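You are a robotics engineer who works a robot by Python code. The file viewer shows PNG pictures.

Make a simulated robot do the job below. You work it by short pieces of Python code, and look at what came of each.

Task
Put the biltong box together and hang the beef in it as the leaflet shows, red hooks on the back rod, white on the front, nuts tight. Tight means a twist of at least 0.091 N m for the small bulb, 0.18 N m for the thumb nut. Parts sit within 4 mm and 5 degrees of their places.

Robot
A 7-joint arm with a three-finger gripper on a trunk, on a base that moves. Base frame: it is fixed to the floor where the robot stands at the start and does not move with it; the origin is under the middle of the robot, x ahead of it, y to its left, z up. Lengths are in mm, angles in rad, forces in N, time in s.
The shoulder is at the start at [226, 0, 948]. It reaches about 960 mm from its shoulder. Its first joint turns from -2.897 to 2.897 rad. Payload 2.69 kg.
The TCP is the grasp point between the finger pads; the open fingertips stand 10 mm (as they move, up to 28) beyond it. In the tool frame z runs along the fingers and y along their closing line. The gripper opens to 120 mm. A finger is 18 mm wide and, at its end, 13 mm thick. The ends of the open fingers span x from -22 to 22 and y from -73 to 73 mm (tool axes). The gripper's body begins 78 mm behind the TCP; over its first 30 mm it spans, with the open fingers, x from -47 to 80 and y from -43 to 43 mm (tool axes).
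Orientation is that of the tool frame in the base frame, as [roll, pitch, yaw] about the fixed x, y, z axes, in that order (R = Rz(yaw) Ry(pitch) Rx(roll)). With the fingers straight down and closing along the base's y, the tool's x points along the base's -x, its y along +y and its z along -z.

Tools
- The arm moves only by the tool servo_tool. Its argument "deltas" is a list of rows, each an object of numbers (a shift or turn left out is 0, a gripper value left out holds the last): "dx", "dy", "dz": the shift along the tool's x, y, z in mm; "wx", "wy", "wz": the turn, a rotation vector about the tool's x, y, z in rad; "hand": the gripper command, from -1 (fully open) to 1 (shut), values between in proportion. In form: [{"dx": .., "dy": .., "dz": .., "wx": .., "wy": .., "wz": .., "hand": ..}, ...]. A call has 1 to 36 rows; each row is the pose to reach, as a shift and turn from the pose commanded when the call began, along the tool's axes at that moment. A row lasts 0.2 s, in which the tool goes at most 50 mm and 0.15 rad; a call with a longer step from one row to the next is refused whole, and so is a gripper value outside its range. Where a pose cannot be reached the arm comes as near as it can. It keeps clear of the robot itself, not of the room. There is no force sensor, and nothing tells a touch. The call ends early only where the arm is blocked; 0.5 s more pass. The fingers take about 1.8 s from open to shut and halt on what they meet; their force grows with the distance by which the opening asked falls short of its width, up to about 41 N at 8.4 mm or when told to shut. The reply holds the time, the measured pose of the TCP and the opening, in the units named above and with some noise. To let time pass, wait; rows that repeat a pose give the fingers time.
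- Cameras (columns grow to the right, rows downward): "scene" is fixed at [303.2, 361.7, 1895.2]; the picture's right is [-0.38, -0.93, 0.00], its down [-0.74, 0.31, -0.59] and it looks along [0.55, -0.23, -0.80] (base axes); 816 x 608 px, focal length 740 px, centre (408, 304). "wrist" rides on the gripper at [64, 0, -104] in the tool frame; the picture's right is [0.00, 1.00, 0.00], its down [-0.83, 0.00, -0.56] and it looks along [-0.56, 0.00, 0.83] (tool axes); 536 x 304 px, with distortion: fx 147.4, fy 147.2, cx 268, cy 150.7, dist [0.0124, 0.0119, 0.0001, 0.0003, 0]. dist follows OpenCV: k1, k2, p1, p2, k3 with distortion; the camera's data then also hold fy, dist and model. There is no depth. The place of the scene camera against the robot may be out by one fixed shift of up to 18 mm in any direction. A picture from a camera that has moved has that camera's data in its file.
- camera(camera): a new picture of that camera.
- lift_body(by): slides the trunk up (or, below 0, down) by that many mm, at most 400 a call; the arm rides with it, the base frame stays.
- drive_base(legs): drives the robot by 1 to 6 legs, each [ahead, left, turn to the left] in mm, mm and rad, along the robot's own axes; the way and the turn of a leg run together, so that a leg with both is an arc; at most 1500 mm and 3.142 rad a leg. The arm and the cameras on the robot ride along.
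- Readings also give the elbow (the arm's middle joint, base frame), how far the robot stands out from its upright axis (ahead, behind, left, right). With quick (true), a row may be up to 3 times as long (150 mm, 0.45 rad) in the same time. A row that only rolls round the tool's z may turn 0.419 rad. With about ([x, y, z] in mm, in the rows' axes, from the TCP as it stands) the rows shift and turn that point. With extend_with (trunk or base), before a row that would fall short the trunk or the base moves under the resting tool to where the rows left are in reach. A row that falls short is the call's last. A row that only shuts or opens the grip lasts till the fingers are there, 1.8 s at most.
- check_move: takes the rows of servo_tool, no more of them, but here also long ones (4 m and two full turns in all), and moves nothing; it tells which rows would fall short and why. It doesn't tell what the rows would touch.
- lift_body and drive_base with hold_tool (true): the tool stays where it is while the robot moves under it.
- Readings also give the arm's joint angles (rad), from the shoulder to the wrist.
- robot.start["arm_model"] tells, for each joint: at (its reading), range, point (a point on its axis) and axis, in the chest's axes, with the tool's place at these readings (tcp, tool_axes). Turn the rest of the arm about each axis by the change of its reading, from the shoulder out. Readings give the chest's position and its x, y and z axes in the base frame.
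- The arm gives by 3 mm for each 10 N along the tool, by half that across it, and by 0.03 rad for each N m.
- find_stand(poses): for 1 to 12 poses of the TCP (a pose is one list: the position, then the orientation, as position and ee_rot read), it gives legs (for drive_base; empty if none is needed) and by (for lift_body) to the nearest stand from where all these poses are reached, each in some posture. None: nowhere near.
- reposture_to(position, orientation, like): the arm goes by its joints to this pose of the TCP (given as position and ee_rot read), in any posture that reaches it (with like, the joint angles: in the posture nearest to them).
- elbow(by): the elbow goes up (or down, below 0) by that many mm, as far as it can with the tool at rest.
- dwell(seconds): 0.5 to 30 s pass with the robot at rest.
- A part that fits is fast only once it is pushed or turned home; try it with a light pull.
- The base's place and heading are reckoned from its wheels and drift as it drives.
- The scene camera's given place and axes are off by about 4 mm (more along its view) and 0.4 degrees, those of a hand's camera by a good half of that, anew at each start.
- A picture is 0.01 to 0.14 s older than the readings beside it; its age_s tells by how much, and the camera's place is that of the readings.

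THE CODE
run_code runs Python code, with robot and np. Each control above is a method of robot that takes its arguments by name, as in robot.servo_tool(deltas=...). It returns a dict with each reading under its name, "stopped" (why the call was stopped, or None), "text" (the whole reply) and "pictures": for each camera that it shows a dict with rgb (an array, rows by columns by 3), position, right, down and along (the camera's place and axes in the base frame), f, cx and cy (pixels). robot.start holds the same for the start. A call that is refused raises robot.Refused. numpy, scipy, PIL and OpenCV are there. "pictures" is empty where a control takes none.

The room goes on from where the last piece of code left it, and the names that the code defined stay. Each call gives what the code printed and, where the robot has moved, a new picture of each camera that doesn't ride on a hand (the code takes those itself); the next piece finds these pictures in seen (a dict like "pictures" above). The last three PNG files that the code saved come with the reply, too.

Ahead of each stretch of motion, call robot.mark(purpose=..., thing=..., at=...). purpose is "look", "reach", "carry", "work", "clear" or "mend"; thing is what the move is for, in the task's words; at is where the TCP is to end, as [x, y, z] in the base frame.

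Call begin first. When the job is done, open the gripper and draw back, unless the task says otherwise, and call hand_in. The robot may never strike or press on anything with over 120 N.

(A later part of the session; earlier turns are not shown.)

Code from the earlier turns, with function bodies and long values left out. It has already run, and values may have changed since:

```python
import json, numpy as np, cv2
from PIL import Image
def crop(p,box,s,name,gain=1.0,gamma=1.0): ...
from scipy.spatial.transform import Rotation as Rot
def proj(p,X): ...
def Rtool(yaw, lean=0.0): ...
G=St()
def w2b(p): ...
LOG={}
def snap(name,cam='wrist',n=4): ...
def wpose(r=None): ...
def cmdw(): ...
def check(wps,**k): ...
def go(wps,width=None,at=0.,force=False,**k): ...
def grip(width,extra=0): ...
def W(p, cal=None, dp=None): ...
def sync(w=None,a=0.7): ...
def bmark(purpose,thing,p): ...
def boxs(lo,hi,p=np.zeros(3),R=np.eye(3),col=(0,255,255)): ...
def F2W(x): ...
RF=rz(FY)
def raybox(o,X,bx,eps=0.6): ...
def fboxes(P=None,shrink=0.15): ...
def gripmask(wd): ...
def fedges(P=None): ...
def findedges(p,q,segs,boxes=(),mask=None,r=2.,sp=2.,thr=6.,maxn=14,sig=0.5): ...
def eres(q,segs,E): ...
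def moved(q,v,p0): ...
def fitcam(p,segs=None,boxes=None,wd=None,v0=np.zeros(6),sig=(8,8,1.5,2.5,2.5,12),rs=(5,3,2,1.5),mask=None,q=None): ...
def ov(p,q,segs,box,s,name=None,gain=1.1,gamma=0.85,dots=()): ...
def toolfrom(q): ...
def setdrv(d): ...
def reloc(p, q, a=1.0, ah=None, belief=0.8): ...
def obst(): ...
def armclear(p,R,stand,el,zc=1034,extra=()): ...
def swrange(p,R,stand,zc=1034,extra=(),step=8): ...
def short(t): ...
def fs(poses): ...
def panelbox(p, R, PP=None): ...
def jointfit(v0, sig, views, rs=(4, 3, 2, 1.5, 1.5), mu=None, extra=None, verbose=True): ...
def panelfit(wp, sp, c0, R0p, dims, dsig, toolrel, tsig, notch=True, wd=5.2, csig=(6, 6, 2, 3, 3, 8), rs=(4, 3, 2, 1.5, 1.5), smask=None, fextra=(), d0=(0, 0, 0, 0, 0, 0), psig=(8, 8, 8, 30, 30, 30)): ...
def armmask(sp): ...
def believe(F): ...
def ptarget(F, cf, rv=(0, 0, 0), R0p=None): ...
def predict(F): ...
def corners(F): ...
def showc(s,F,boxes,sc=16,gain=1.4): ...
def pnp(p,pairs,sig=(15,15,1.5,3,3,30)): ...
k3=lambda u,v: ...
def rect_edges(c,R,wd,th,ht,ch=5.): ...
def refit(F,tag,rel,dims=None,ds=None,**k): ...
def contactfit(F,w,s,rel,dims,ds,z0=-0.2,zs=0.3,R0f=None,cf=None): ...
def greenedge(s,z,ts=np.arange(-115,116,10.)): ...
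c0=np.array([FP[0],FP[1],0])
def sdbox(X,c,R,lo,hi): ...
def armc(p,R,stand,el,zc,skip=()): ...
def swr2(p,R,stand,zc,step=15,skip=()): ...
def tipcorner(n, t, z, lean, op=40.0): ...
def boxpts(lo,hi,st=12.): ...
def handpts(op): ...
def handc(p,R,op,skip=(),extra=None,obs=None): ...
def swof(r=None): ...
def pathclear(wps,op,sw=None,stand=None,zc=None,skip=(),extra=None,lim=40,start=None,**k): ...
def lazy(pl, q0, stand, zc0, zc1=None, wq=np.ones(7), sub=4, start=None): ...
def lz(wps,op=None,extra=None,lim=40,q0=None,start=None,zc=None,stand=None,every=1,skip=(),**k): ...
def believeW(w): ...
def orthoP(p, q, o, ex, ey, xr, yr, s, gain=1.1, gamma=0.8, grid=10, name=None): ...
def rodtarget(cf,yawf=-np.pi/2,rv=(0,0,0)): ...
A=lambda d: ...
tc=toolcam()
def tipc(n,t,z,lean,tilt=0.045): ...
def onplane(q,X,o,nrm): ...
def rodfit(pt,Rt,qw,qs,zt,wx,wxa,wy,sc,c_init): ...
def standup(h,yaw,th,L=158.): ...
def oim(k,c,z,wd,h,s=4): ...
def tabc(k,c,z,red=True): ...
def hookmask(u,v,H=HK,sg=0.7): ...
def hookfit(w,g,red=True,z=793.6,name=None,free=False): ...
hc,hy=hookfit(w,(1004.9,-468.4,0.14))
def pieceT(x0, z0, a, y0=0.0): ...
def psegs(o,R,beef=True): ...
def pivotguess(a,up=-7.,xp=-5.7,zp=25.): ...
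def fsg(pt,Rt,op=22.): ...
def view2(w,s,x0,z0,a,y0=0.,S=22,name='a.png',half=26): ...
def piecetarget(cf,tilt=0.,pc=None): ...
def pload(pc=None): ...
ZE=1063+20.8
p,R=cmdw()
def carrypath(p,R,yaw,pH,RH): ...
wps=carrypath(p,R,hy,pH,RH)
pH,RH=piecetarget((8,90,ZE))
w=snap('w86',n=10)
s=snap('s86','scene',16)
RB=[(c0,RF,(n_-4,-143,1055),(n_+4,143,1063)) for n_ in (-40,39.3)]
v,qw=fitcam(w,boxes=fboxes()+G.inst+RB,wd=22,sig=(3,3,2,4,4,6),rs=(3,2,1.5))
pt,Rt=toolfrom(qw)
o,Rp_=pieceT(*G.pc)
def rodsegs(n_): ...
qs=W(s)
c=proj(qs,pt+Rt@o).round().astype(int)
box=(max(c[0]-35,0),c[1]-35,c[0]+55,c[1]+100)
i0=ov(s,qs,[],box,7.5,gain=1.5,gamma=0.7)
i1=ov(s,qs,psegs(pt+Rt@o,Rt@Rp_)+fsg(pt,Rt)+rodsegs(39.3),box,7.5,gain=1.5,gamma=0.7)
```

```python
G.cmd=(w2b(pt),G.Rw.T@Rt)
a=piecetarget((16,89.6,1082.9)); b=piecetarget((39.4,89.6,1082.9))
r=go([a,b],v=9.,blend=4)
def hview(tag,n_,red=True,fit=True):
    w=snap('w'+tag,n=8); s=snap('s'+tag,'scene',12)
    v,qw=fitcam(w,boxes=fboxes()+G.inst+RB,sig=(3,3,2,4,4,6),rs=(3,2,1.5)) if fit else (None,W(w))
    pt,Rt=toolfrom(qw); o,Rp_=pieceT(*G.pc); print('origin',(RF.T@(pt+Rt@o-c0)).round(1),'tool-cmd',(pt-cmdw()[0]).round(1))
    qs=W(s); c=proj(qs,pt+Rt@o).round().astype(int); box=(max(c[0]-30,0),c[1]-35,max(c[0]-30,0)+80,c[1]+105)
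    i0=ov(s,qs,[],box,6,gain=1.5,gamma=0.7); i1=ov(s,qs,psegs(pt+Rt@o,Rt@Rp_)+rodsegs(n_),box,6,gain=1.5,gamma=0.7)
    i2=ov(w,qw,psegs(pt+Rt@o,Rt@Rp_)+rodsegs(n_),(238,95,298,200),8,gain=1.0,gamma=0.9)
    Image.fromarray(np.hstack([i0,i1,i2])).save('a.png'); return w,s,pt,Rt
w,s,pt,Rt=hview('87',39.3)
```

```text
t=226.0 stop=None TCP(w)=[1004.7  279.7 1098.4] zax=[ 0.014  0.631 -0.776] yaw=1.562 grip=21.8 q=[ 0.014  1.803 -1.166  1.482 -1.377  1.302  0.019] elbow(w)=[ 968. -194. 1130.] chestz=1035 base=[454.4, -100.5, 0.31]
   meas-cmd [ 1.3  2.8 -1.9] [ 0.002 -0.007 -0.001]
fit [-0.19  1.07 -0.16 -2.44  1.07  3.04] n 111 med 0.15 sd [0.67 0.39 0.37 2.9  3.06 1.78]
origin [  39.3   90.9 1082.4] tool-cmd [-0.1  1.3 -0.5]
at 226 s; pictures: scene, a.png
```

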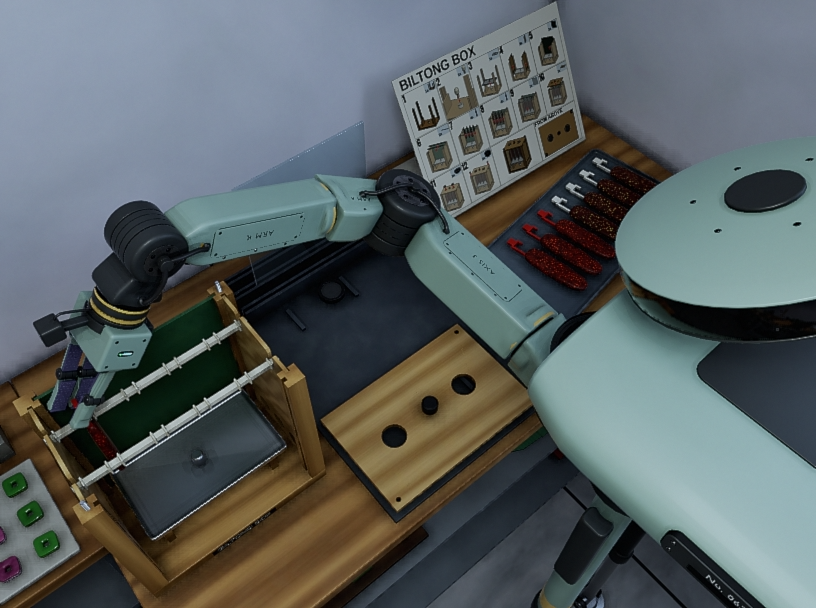

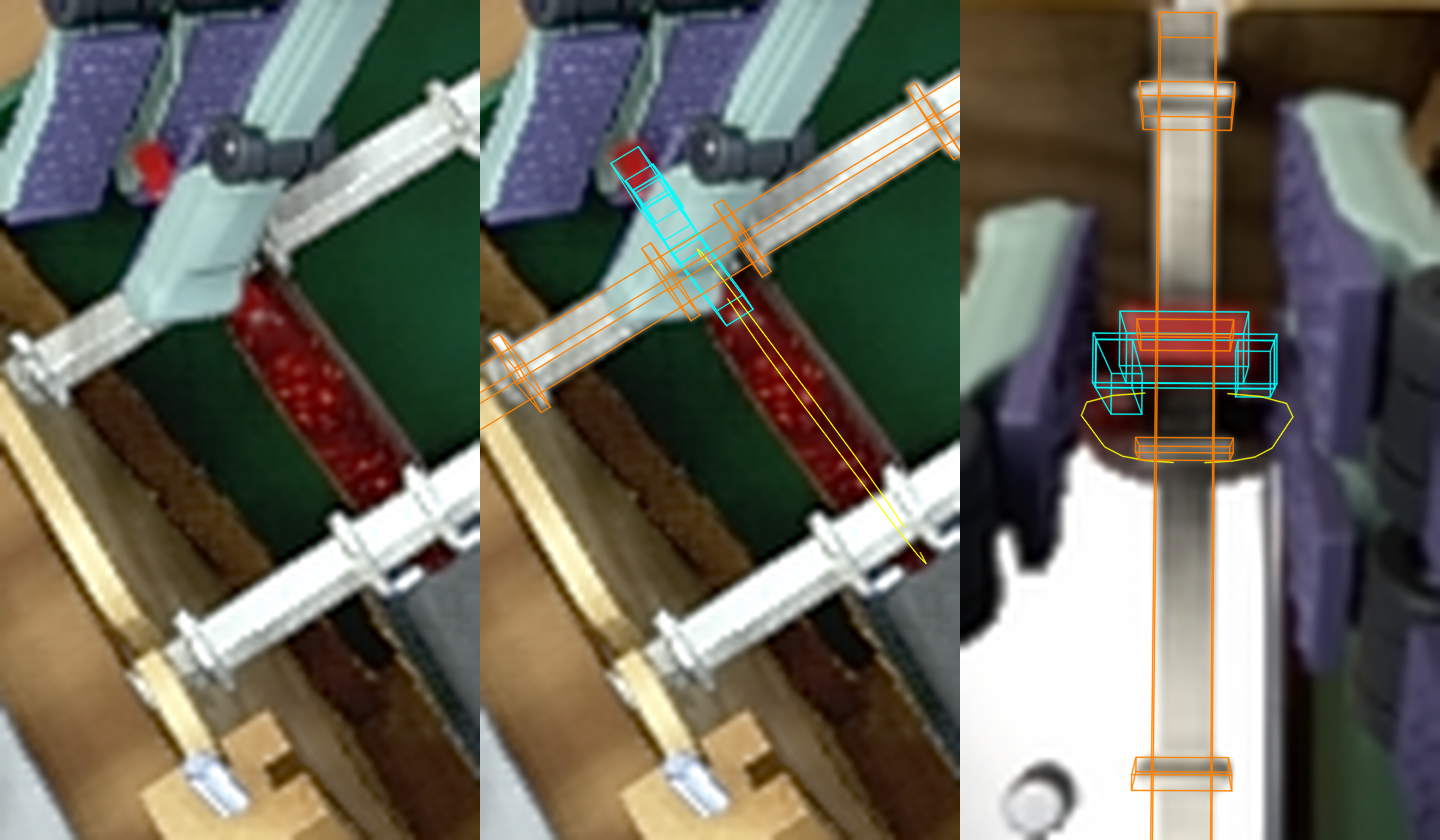

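```python
p,R=cmdw()
r=go([(p+[0,-0.8,-15.5],R)],v=7.)
w=snap('w88a',n=6); crop(w,(238,95,298,200),8,'b.png',1.1,0.8)
bmark('clear','first red-hook beef',cmdw()[0]); grip(32)
w,s,pt,Rt=hview('88',39.3)
```

```text
t=227.3 stop=None TCP(w)=[1004.6  278.8 1085.8] zax=[ 0.013  0.632 -0.775] yaw=1.561 grip=21.8 q=[ 0.021  1.768 -1.171  1.511 -1.408  1.292  0.028] elbow(w)=[ 974. -198. 1118.] chestz=1037 base=[454.4, -100.5, 0.31]
   meas-cmd [1.1 2.7 1. ] [ 0.003 -0.005 -0.001]
t=227.9 stop=None TCP(w)=[1004.5  278.7 1085.9] zax=[ 0.013  0.632 -0.775] yaw=1.561 grip=32.3 q=[ 0.021  1.768 -1.171  1.511 -1.408  1.292  0.028] elbow(w)=[ 974. -198. 1118.] chestz=1037 base=[454.5, -100.5, 0.31]
fit [-0.39 -0.07 -0.27 -3.75  0.37  3.12] n 126 med 0.14 sd [0.56 0.3  0.31 2.52 2.58 1.58]
origin [  39.7   90.7 1067.2] tool-cmd [ 0.3  1.9 -0.2]
at 228 s; pictures: scene, b.png, a.png
```

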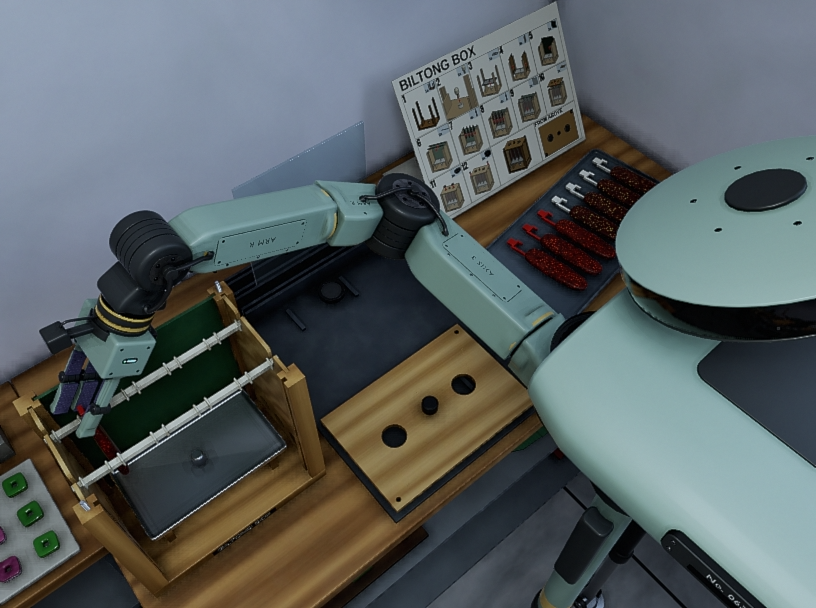

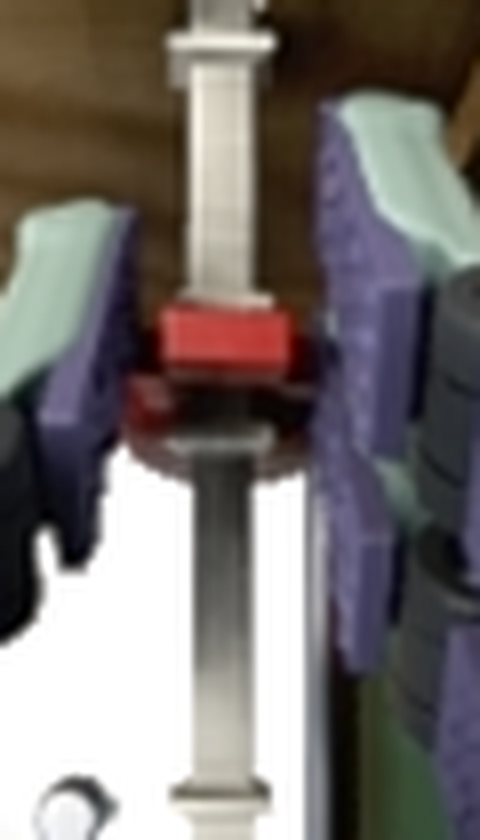

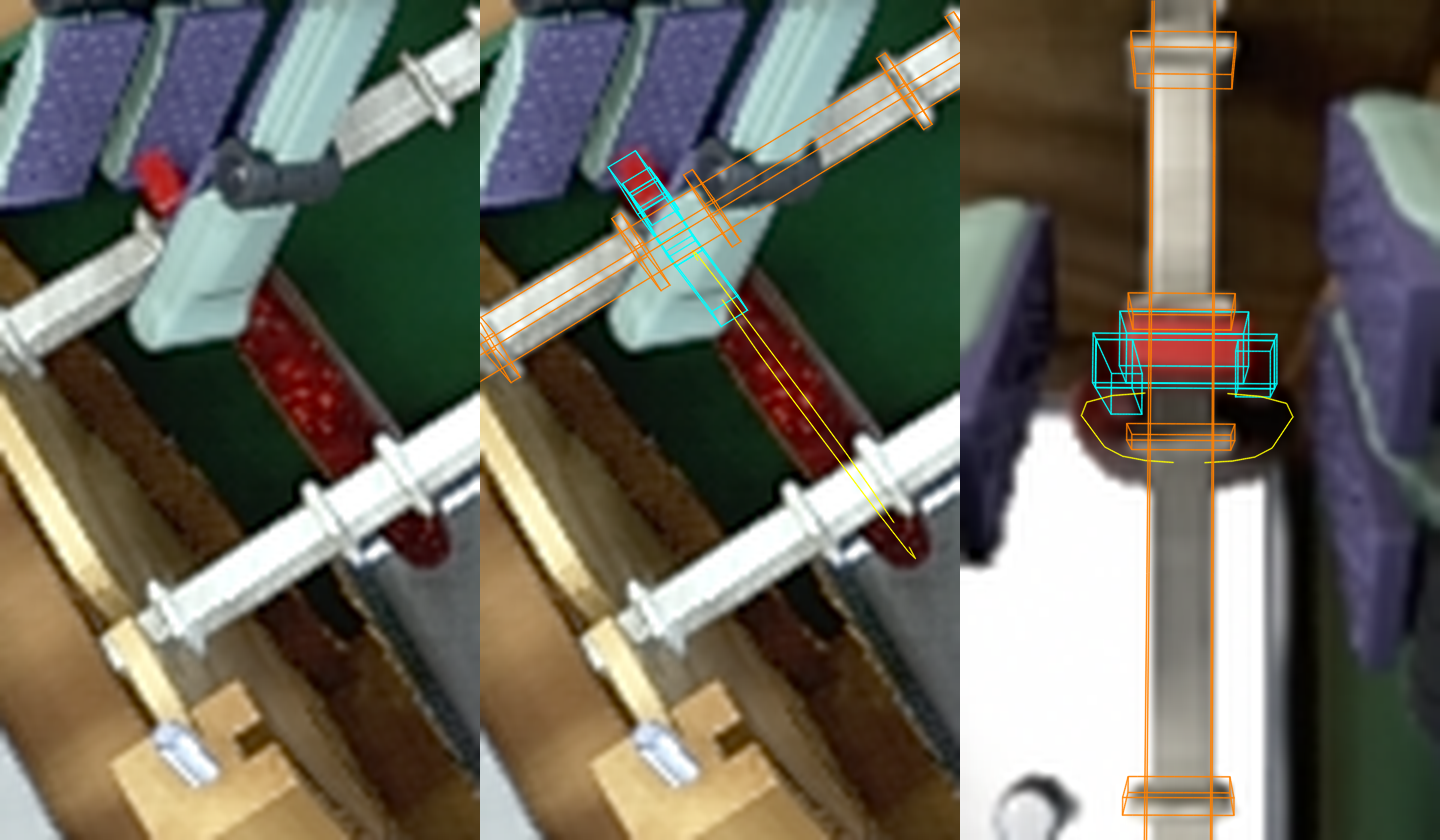

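```python
HOOK={}
for i,g in ((2,(1008.5,-518,0.13)),(3,(1016,-568,0.13)),(4,(1023.5,-619,0.13))): HOOK[i]=hookfit(LOG['w62'] if i==2 else LOG['w78'],g)
def tohook(i,hz=840.):
    hc,hy=HOOK[i]; p,R=cmdw(); Rb0=Rtool(hy,0); h=np.r_[hc[:2]-1.0*np.array([np.cos(hy),np.sin(hy)]),hz]
    wps=[(p+[0,-16,38],R)]
    if p[1]>150: wps+=[((min(p[0],990),95,1150),Rtool(1.45,0.62))]
    else: wps+=[((min(p[0],990),p[1]-60,1152),Rtool(1.5,0.62))]
    wps+=[((995,-200,1095),Rtool(0.8,0.38)),((h[0]-3,h[1]+35,915),Rtool(hy+0.05,0.05)),(h,Rb0)]
    return wps,h
wps,h=tohook(2); O=lz(wps,32,every=2,lim=25)
bmark('reach','second red-hook beef',h-[0,0,24])
r=go(wps)
w=snap('w89',n=12); sync(w); hc,hy=hookfit(w,(HOOK[2][0][0],HOOK[2][0][1],0.13),name='b.png'); print(toolfrom(W(w))[0])
s=snap('s89','scene',12); crop(s,(20,340,220,540),6,'a.png',1.4,0.75)
```

```text
hook [1008.07 -517.02  793.6 ] yaw 0.142 rms 0.14 {}
hook [1015.56 -568.42  793.6 ] yaw 0.135 rms 0.11 {}
hook [1023.07 -618.56  793.6 ] yaw 0.143 rms 0.15 {}
u0.97 [1003.  258. 1118.] sw99 el[ 972. -211. 1137.] m0.35 q7=0.0  || frame:-1fing
u1.46 [ 997.  184. 1135.] sw100 el[ 968. -272. 1143.] m0.34 q7=0.1  || frame:15fing
u1.92 [ 991.  108. 1147.] sw102 el[ 955. -332. 1143.] m0.35 q7=0.1  || 
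u2.21 [ 991.   33. 1138.] sw103 el[ 932. -392. 1138.] m0.37 q7=0.2  || stud1:22fing
u2.47 [ 992.  -43. 1124.] sw104 el[ 898. -446. 1130.] m0.39 q7=0.3  || 
u2.72 [ 994. -118. 1110.] sw106 el[ 858. -493. 1120.] m0.31 q7=0.4  || 
u2.98 [ 995. -194. 1095.] sw108 el[ 815. -529. 1106.] m0.23 q7=0.4  || 
u3.21 [ 997. -260. 1057.] sw109 el[ 775. -555. 1078.] m0.18 q7=0.4  || 
u3.44 [ 999. -325. 1016.] sw110 el[ 737. -572. 1051.] m0.13 q7=0.3  || 
u3.67 [1001. -389.  974.] sw110 el[ 705. -581. 1030.] m0.10 q7=0.3  || 
u3.90 [1003. -454.  933.] sw108 el[ 682. -585. 1015.] m0.09 q7=0.2  || 
u4.54 [1006. -501.  875.] sw107 el[ 669. -585.  991.] m0.12 q7=0.2  || 
u5.00 [1007. -517.  840.] sw107 el[ 665. -583.  976.] m0.15 q7=0.1  || 
t=233.6 stop=None TCP(w)=[1012.  -514.3  842.5] zax=[ 0.002 -0.003 -1.   ] yaw=0.148 grip=32.3 q=[ 1.588  1.58  -1.471  1.878 -1.536  1.662  0.164] elbow(w)=[ 657. -593. 1042.] chestz=1037 base=[454.4, -100.5, 0.31]
   meas-cmd [4.9 2.8 2.5] [-0.003 -0.002  0.006]
   read-cmd [4.9 2.8 2.5]  cam-cmd [3.3 1.5 2.4] [-0.003 -0.005  0.005]
hook [1008.17 -518.49  793.6 ] yaw 0.134 rms 0.07 {}
[1010.351 -515.696  842.417]
at 234 s; pictures: scene, b.png, a.png
```

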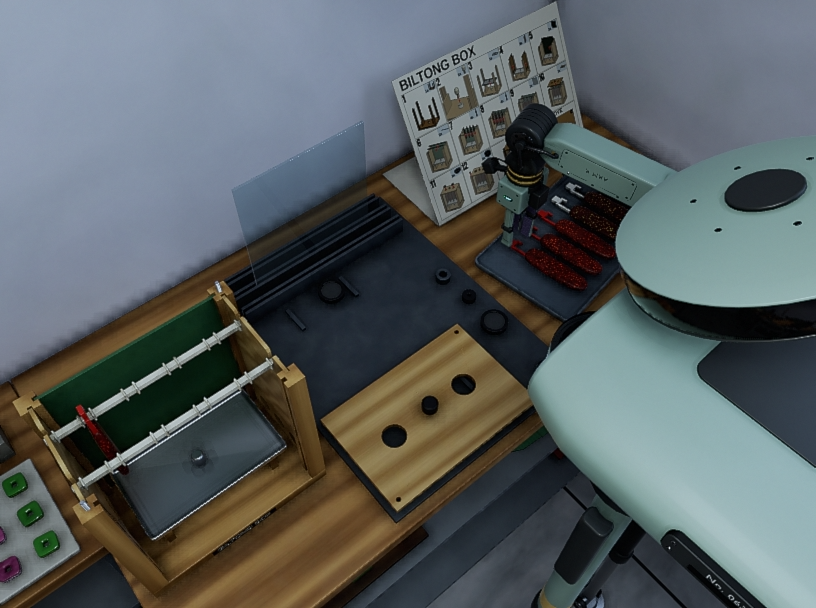

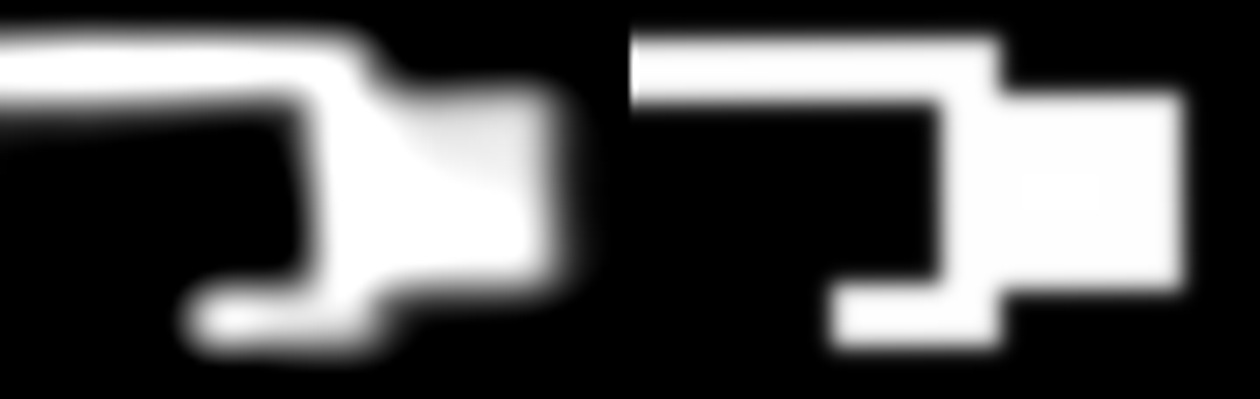

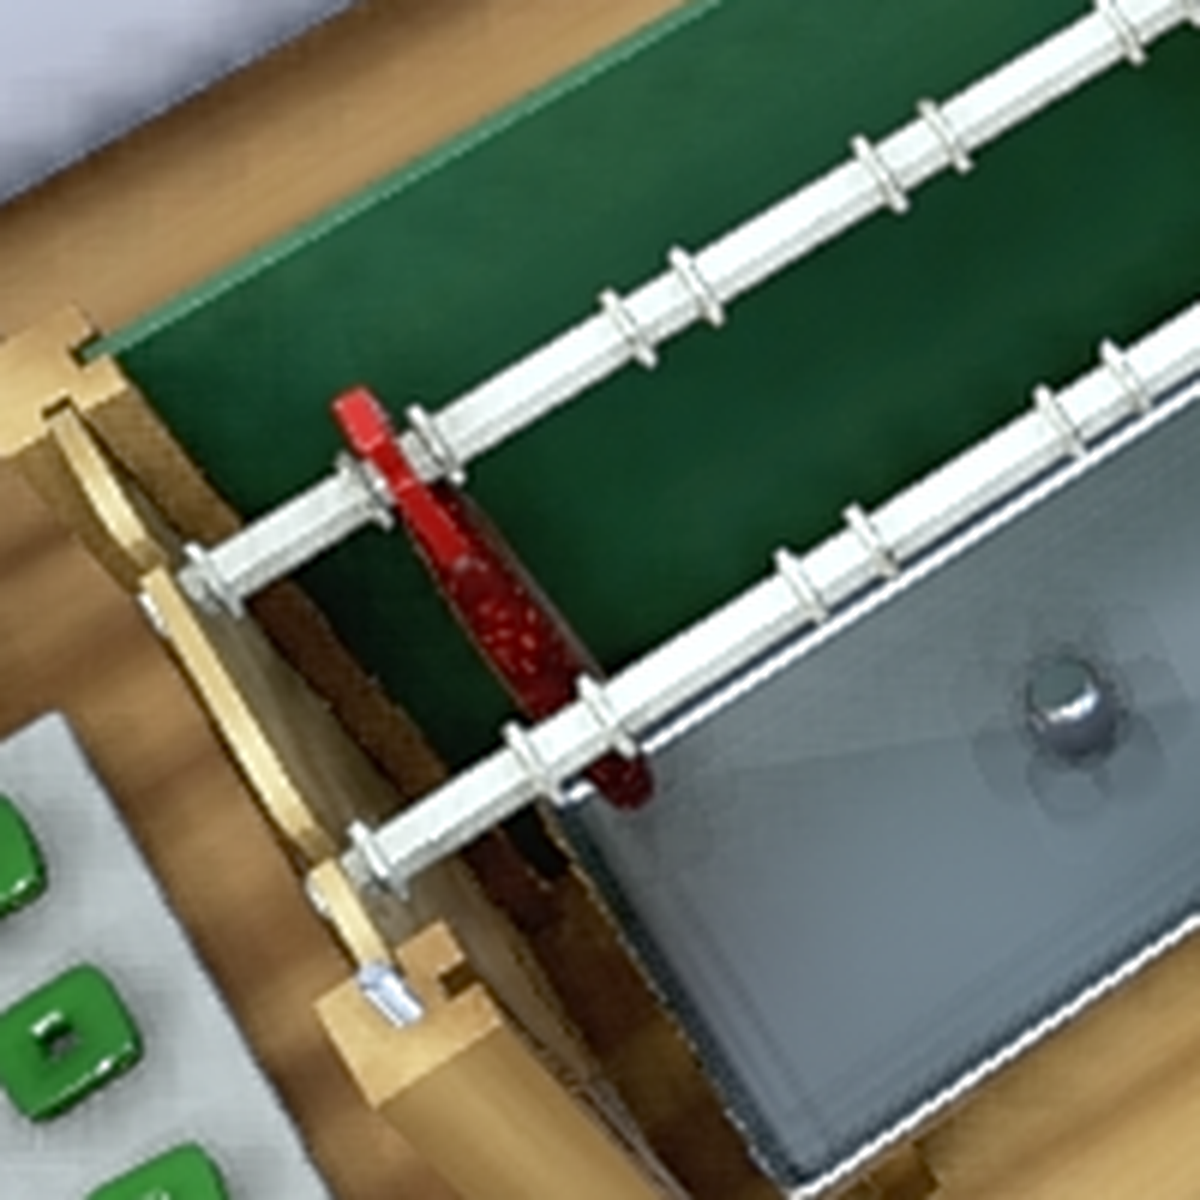

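```python
def pinch(w,hc,hy,red=True,tag='x',cz=815.4):
    believeW(w); ud=np.array([np.cos(hy),np.sin(hy),0]); Rg_=Rtool(hy,0); pg=np.r_[(hc-1.0*ud)[:2],cz]
    r=go([(pg+[0,0,8],Rg_),(pg,Rg_,0.45)],v=12.,blend=3)
    w=snap('w'+tag+'p',n=10); pt,Rt=toolfrom(W(w)); h2,y2=hookfit(w,(hc[0],hc[1],hy),red); e=Rt.T@(h2-pt); print('hook in tool',e.round(1),'TCP',pt.round(1),wpose()[0].round(1))
    return e,pt,h2
def raisep(name,slot,hy,th=50):
    grip(21.2); p0,R0g=cmdw(); bmark('carry',name,piecetarget((slot[0],slot[1],1067.2))[0])
    r=go([(standup(p0,hy,A(t),L),R0g) for t,L in ((8,155),(16,155),(24,155),(32,154),(41,153),(th,152))],v=17.,blend=6)
    grip(17)
e,pt,h2=pinch(w,hc,hy,tag='90')
if abs(e[0]-1)<1.8 and 20.3<e[2]<23.4:
    raisep('second red-hook beef',(39.3,30),hy)
    w=snap('w90',n=8); s=snap('s90','scene',12); view2(w,s,-5.7,17.8,A(51))
```

```text
t=235.2 stop=None TCP(w)=[1009.7 -518.1  815.2] zax=[-0.003  0.001 -1.   ] yaw=0.132 grip=32.3 q=[ 1.595  1.548 -1.518  1.876 -1.574  1.63   0.168] elbow(w)=[ 656. -591. 1027.] chestz=1037 base=[454.4, -100.5, 0.31]
   meas-cmd [ 2.5  0.5 -0.2] [ 0.001  0.003 -0.001]
hook [1008.23 -517.93  793.6 ] yaw 0.122 rms 0.12 {}
hook in tool [ 0.4 -0.7 20.8] TCP [1008.  -518.6  814.4] [1009.7 -518.1  815.2]
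t=235.8 stop=None TCP(w)=[1009.6 -518.3  815.1] zax=[-0.003  0.001 -1.   ] yaw=0.132 grip=22.1 q=[ 1.595  1.548 -1.518  1.876 -1.574  1.63   0.168] elbow(w)=[ 656. -591. 1027.] chestz=1037 base=[454.5, -100.5, 0.31]
t=238.2 stop=None TCP(w)=[ 953.6 -525.6  931.9] zax=[-0.001  0.    -1.   ] yaw=0.131 grip=22.1 q=[ 1.744  1.733 -1.328  1.95  -1.326  1.733  0.136] elbow(w)=[ 605. -582. 1104.] chestz=1034 base=[454.5, -100.5, 0.31]
   meas-cmd [0.3 0.2 0.1] [ 0.     0.001 -0.002]
t=239.0 stop=None TCP(w)=[ 953.6 -525.6  931.8] zax=[-0.001  0.    -1.   ] yaw=0.131 grip=22.1 q=[ 1.742  1.733 -1.328  1.95  -1.326  1.733  0.136] elbow(w)=[ 605. -582. 1104.] chestz=1034 base=[454.4, -100.5, 0.31]
at 239 s; pictures: scene, a.png
```

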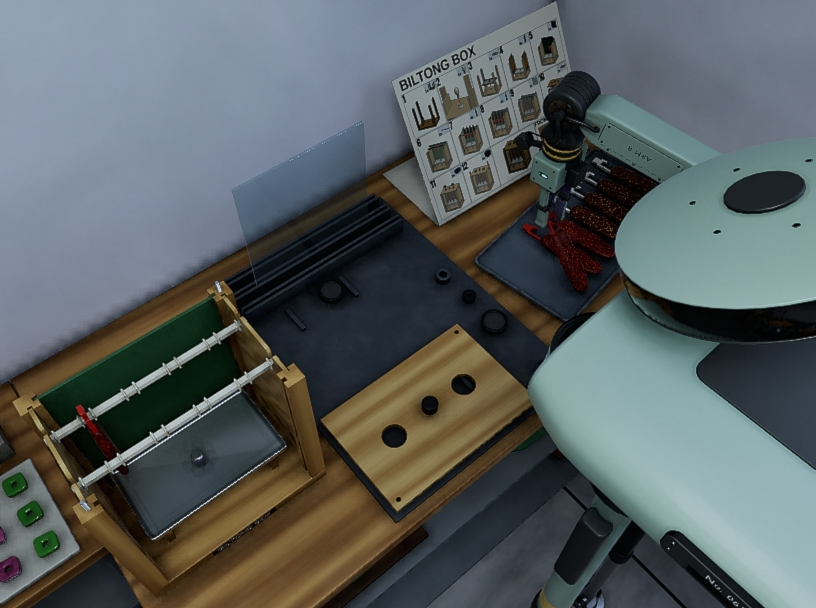

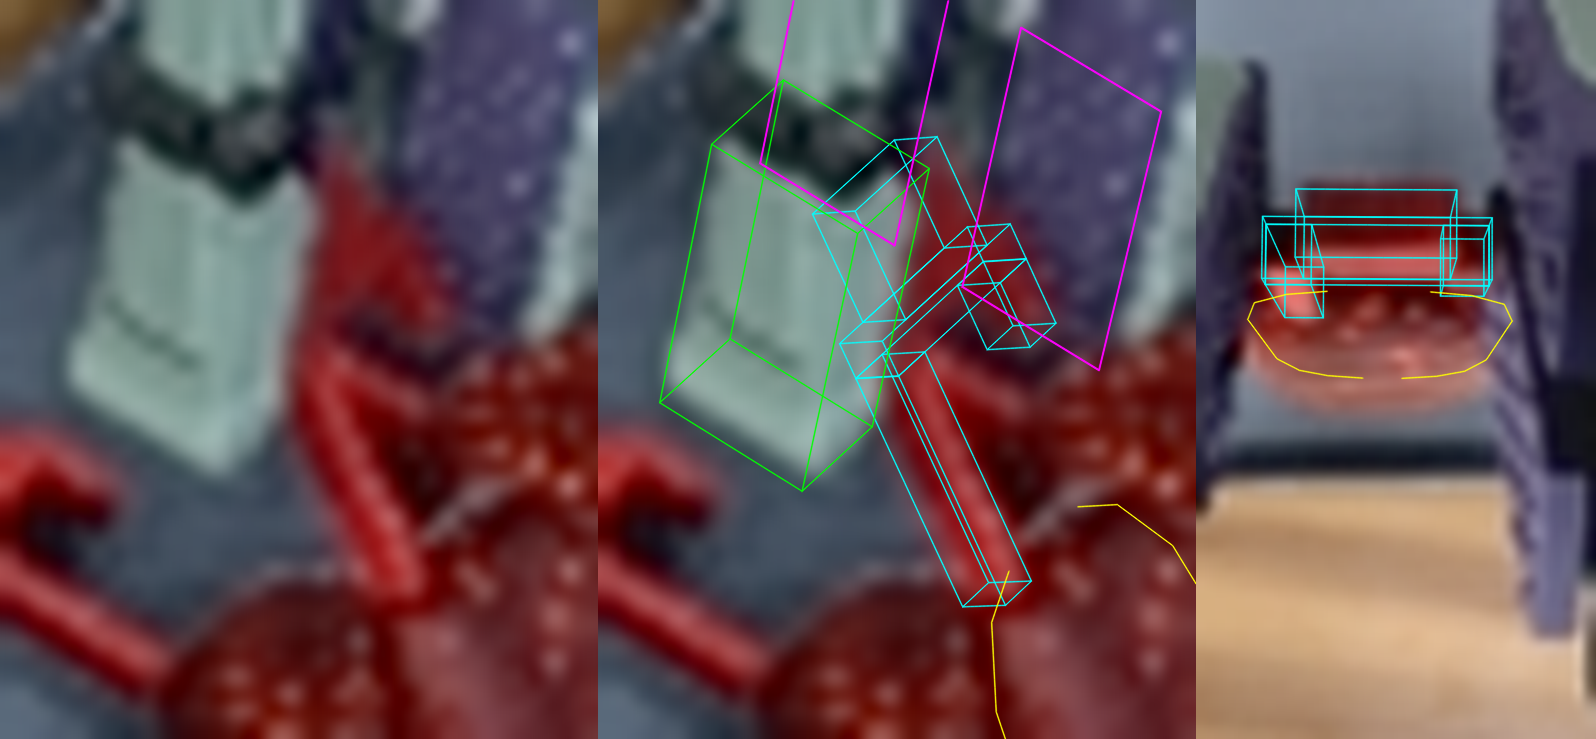

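```python
G.pc=(-6.0,18.6,A(50.4),0.)
ZE=1082.9
def carrypath(p,R,yaw,pH,RH):
    tl=min(125,pH[1]); pre=[(p+[14,4,28],Rtool(yaw+0.05,0.1)),((1000,min(p[1]+70,-400),1050),Rtool(0.75,0.55)),((985,-200,1215),Rtool(1.4,0.72)),((pH[0],0,1284),RH),((pH[0]-2,tl,1283),RH)]
    return pre+[(pH+[-2,-min(18,pH[1]-tl),60],RH,0.85),(pH,RH,0.55)]
pH,RH=piecetarget((8,30,ZE)); p,R=cmdw()
r=go(carrypath(p,R,hy,pH,RH))
w,s,pt,Rt=hview('91',39.3)
```

```text
t=245.8 stop=None TCP(w)=[ 973.5  217.9 1100.5] zax=[ 0.007  0.637 -0.771] yaw=1.553 grip=22.1 q=[ 0.185  1.766 -1.091  1.73  -1.354  1.312  0.115] elbow(w)=[ 973. -257. 1120.] chestz=1037 base=[454.4, -100.5, 0.31]
   meas-cmd [ 2.2  0.7 -0.6] [-0.     0.004 -0.002]
fit [ 0.47  0.61  0.92 -1.52  1.47  1.98] n 106 med 0.17 sd [0.78 0.45 0.43 3.04 2.45 2.38]
origin [   9.5   29.8 1082.4] tool-cmd [ 1.6 -0.2 -0.5]
at 246 s; pictures: scene, a.png
```

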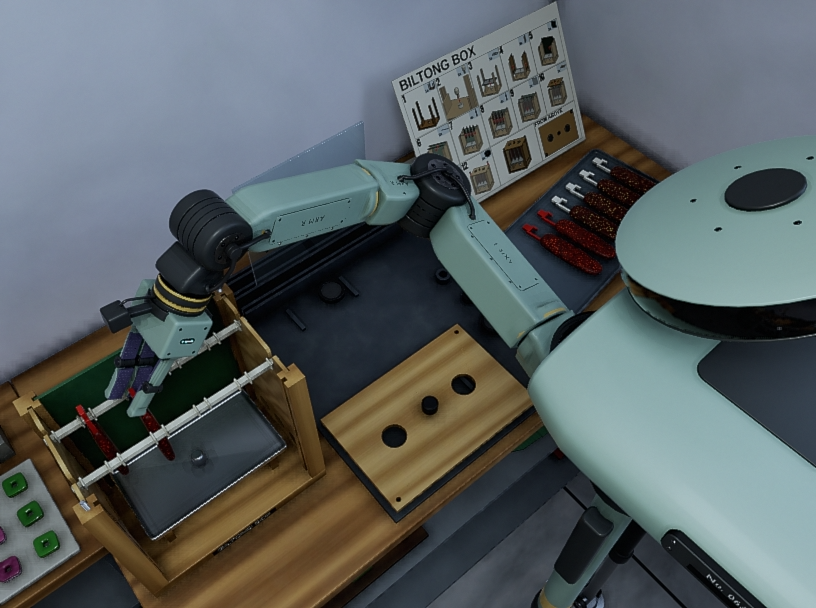

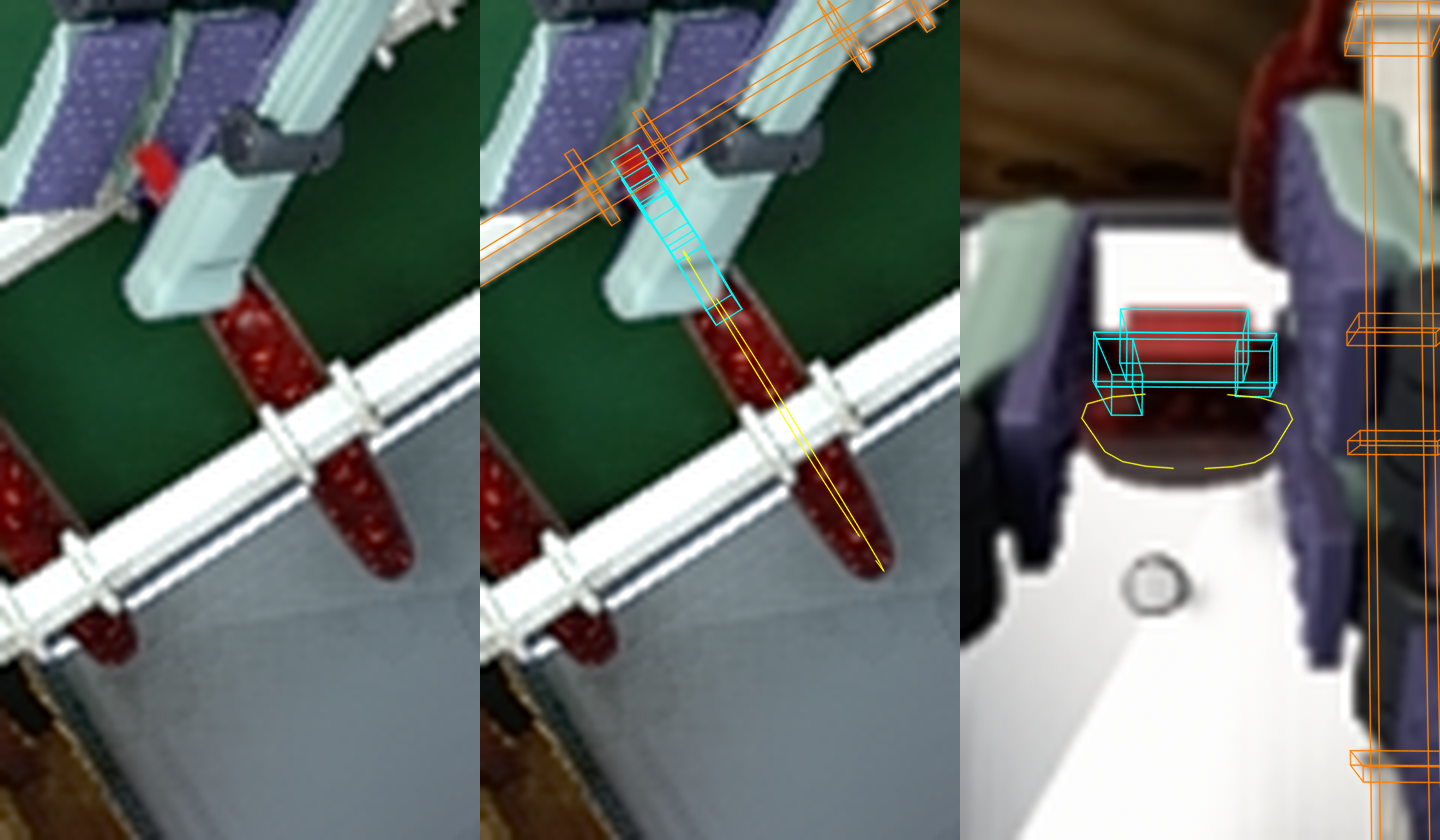

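```python
def hang(n_,t_,pt,Rt):
    G.cmd=(w2b(pt),G.Rw.T@Rt); t_-=0.5
    return go([piecetarget((n_-23,t_,ZE)),piecetarget((n_+0.2,t_,ZE)),piecetarget((n_,t_,1067.2))+(0.8,)],v=10.,blend=2.5)
hang(39.3,30,pt,Rt)
w,s,pt,Rt=hview('92',39.3)
```

```text
t=247.6 stop=None TCP(w)=[1004.2  215.3 1084.4] zax=[ 0.016  0.639 -0.769] yaw=1.564 grip=22.1 q=[ 0.185  1.73  -1.107  1.676 -1.381  1.314  0.035] elbow(w)=[ 975. -258. 1109.] chestz=1035 base=[454.4, -100.5, 0.31]
   meas-cmd [ 1.6 -1.  -1. ] [ 0.003 -0.009 -0.001]
fit [0.01 0.4  0.96 0.43 1.58 4.57] n 115 med 0.15 sd [0.77 0.26 0.47 2.41 2.45 2.59]
origin [  41.6   28.9 1067. ] tool-cmd [ 2.1 -0.7 -0.2]
at 248 s; pictures: scene, a.png
```

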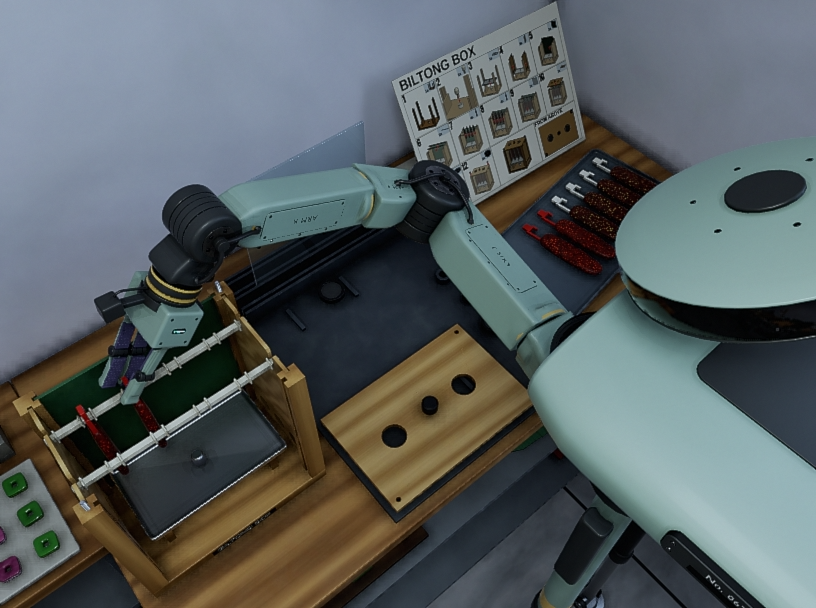

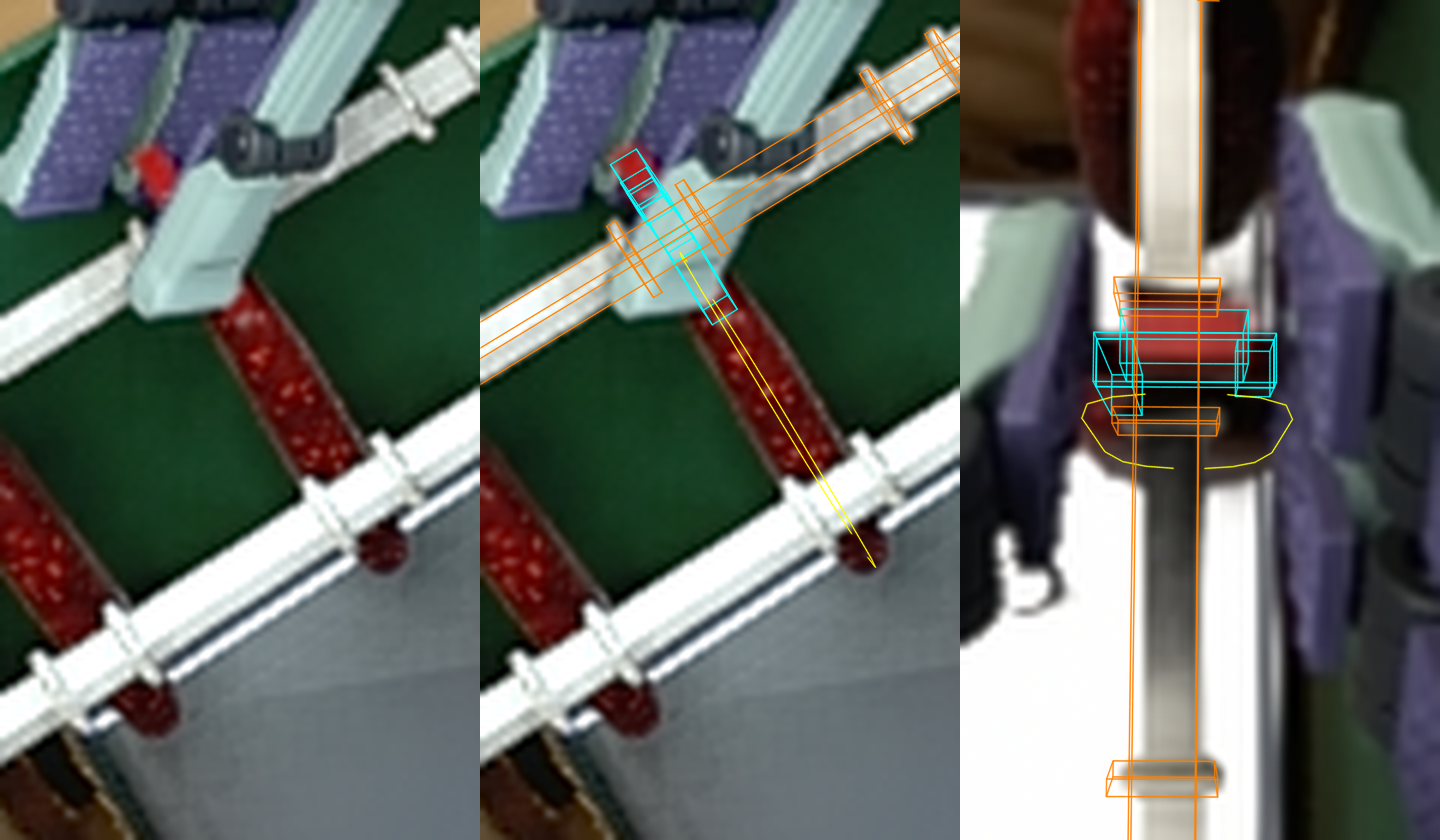

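```python
bmark('clear','second red-hook beef',cmdw()[0]); grip(32)
believeW(snap('w93a',n=8))
wps,h=tohook(3); bmark('reach','third red-hook beef',h-[0,0,24])
r=go(wps)
w=snap('w93',n=12); sync(w); hc,hy=hookfit(w,(HOOK[3][0][0],HOOK[3][0][1],0.135)); print(toolfrom(W(w))[0])
s=snap('s93','scene',12); crop(s,(20,310,240,530),5,'a.png',1.4,0.75)
```

```text
t=248.1 stop=None TCP(w)=[1004.3  217.4 1085.5] zax=[ 0.016  0.639 -0.769] yaw=1.564 grip=32.5 q=[ 0.183  1.73  -1.108  1.677 -1.381  1.314  0.038] elbow(w)=[ 974. -254. 1108.] chestz=1035 base=[454.4, -100.5, 0.31]
t=253.5 stop=None TCP(w)=[1015.9 -568.9  842.2] zax=[-0.006 -0.    -1.   ] yaw=0.136 grip=32.5 q=[ 1.595  1.616 -1.506  1.728 -1.513  1.632  0.019] elbow(w)=[ 654. -585. 1057.] chestz=1036 base=[454.4, -100.5, 0.31]
   meas-cmd [ 1.4 -0.3  2.2] [-0.     0.006  0.002]
   read-cmd [ 1.4 -0.3  2.2]  cam-cmd [-0.1 -0.7  3.1] [0.001 0.006 0.001]
hook [1016.36 -567.8   793.6 ] yaw 0.130 rms 0.08 {}
[1014.423 -569.255  843.056]
at 254 s; pictures: scene, a.png
```

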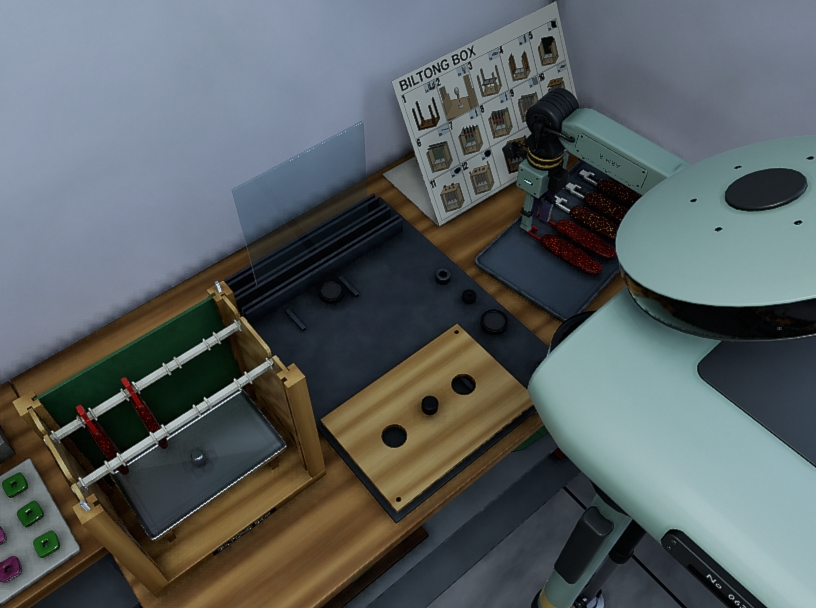

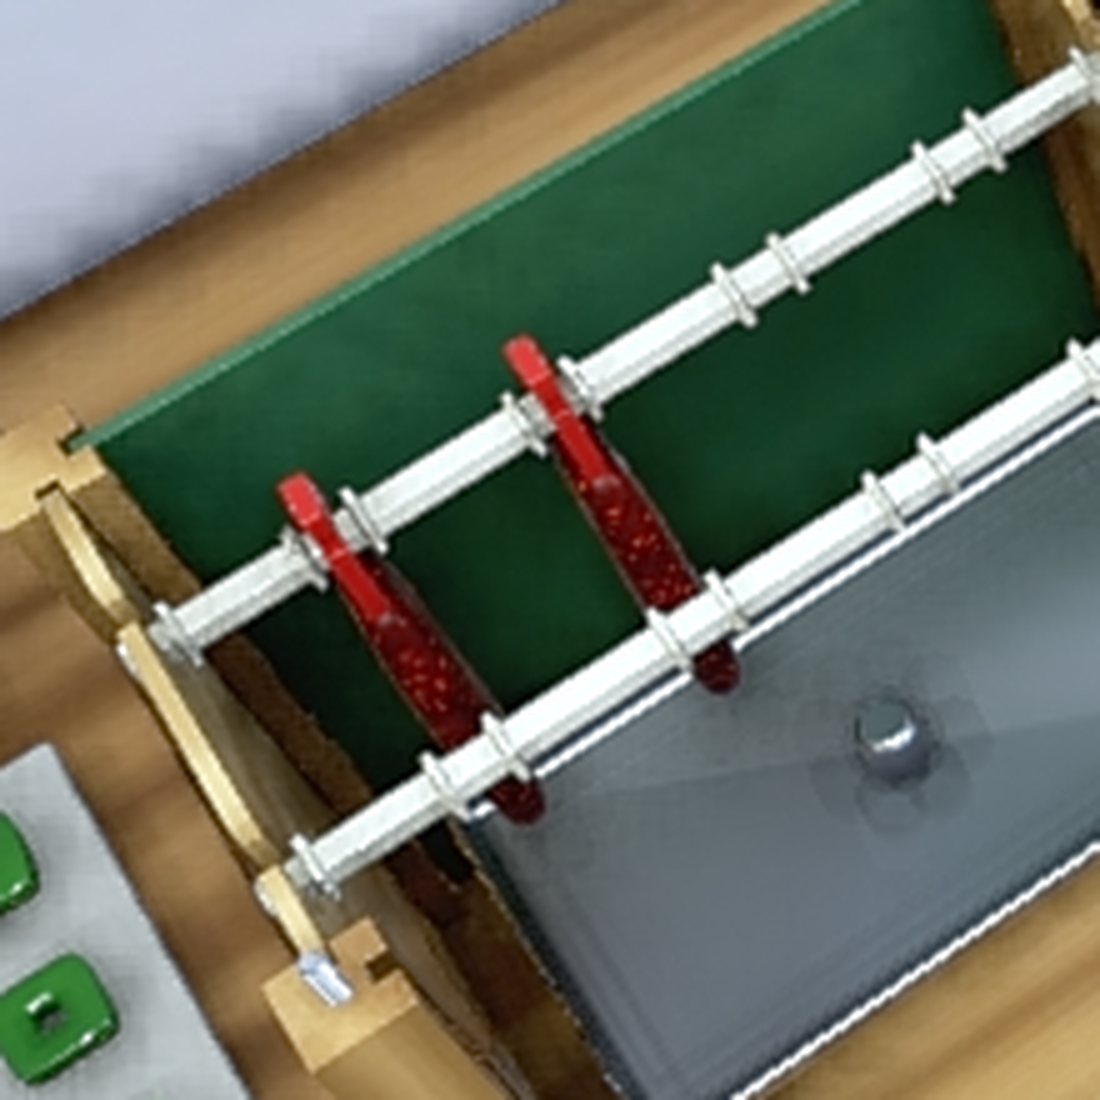

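```python
e,pt,h2=pinch(w,hc,hy,tag='94',cz=815.6)
if abs(e[0]-1)<1.8 and 19.8<e[2]<23.4:
    raisep('third red-hook beef',(39.3,-30),hy)
    w=snap('w94',n=8); s=snap('s94','scene',12); view2(w,s,-6.0,18.6,A(50.4))
```

```text
t=255.0 stop=None TCP(w)=[1016.  -567.3  813.4] zax=[ 0.007  0.    -1.   ] yaw=0.126 grip=32.5 q=[ 1.602  1.58  -1.546  1.745 -1.557  1.587  0.035] elbow(w)=[ 654. -592. 1041.] chestz=1036 base=[454.4, -100.5, 0.31]
   meas-cmd [ 0.6  0.6 -2.2] [ 0.    -0.007 -0.003]
hook [1016.12 -568.59  793.6 ] yaw 0.126 rms 0.08 {}
hook in tool [ 1.   0.5 20.4] TCP [1014.9 -568.3  814. ] [1016.  -567.3  813.4]
t=255.6 stop=None TCP(w)=[1016.  -567.2  813.3] zax=[ 0.007  0.    -1.   ] yaw=0.126 grip=22.6 q=[ 1.602  1.58  -1.546  1.745 -1.557  1.587  0.035] elbow(w)=[ 654. -592. 1041.] chestz=1036 base=[454.4, -100.5, 0.31]
t=258.0 stop=None TCP(w)=[ 962.2 -574.7  931. ] zax=[ 0.007  0.    -1.   ] yaw=0.127 grip=22.0 q=[ 1.744  1.772 -1.391  1.813 -1.332  1.686 -0.005] elbow(w)=[ 602. -584. 1114.] chestz=1036 base=[454.5, -100.5, 0.31]
   meas-cmd [ 0.7  0.3 -1. ] [ 0.    -0.007 -0.002]
t=258.8 stop=None TCP(w)=[ 962.2 -574.7  930.8] zax=[ 0.007  0.    -1.   ] yaw=0.127 grip=22.0 q=[ 1.742  1.77  -1.391  1.813 -1.332  1.688 -0.005] elbow(w)=[ 605. -584. 1112.] chestz=1036 base=[454.4, -100.5, 0.31]
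at 259 s; pictures: scene, a.png
```

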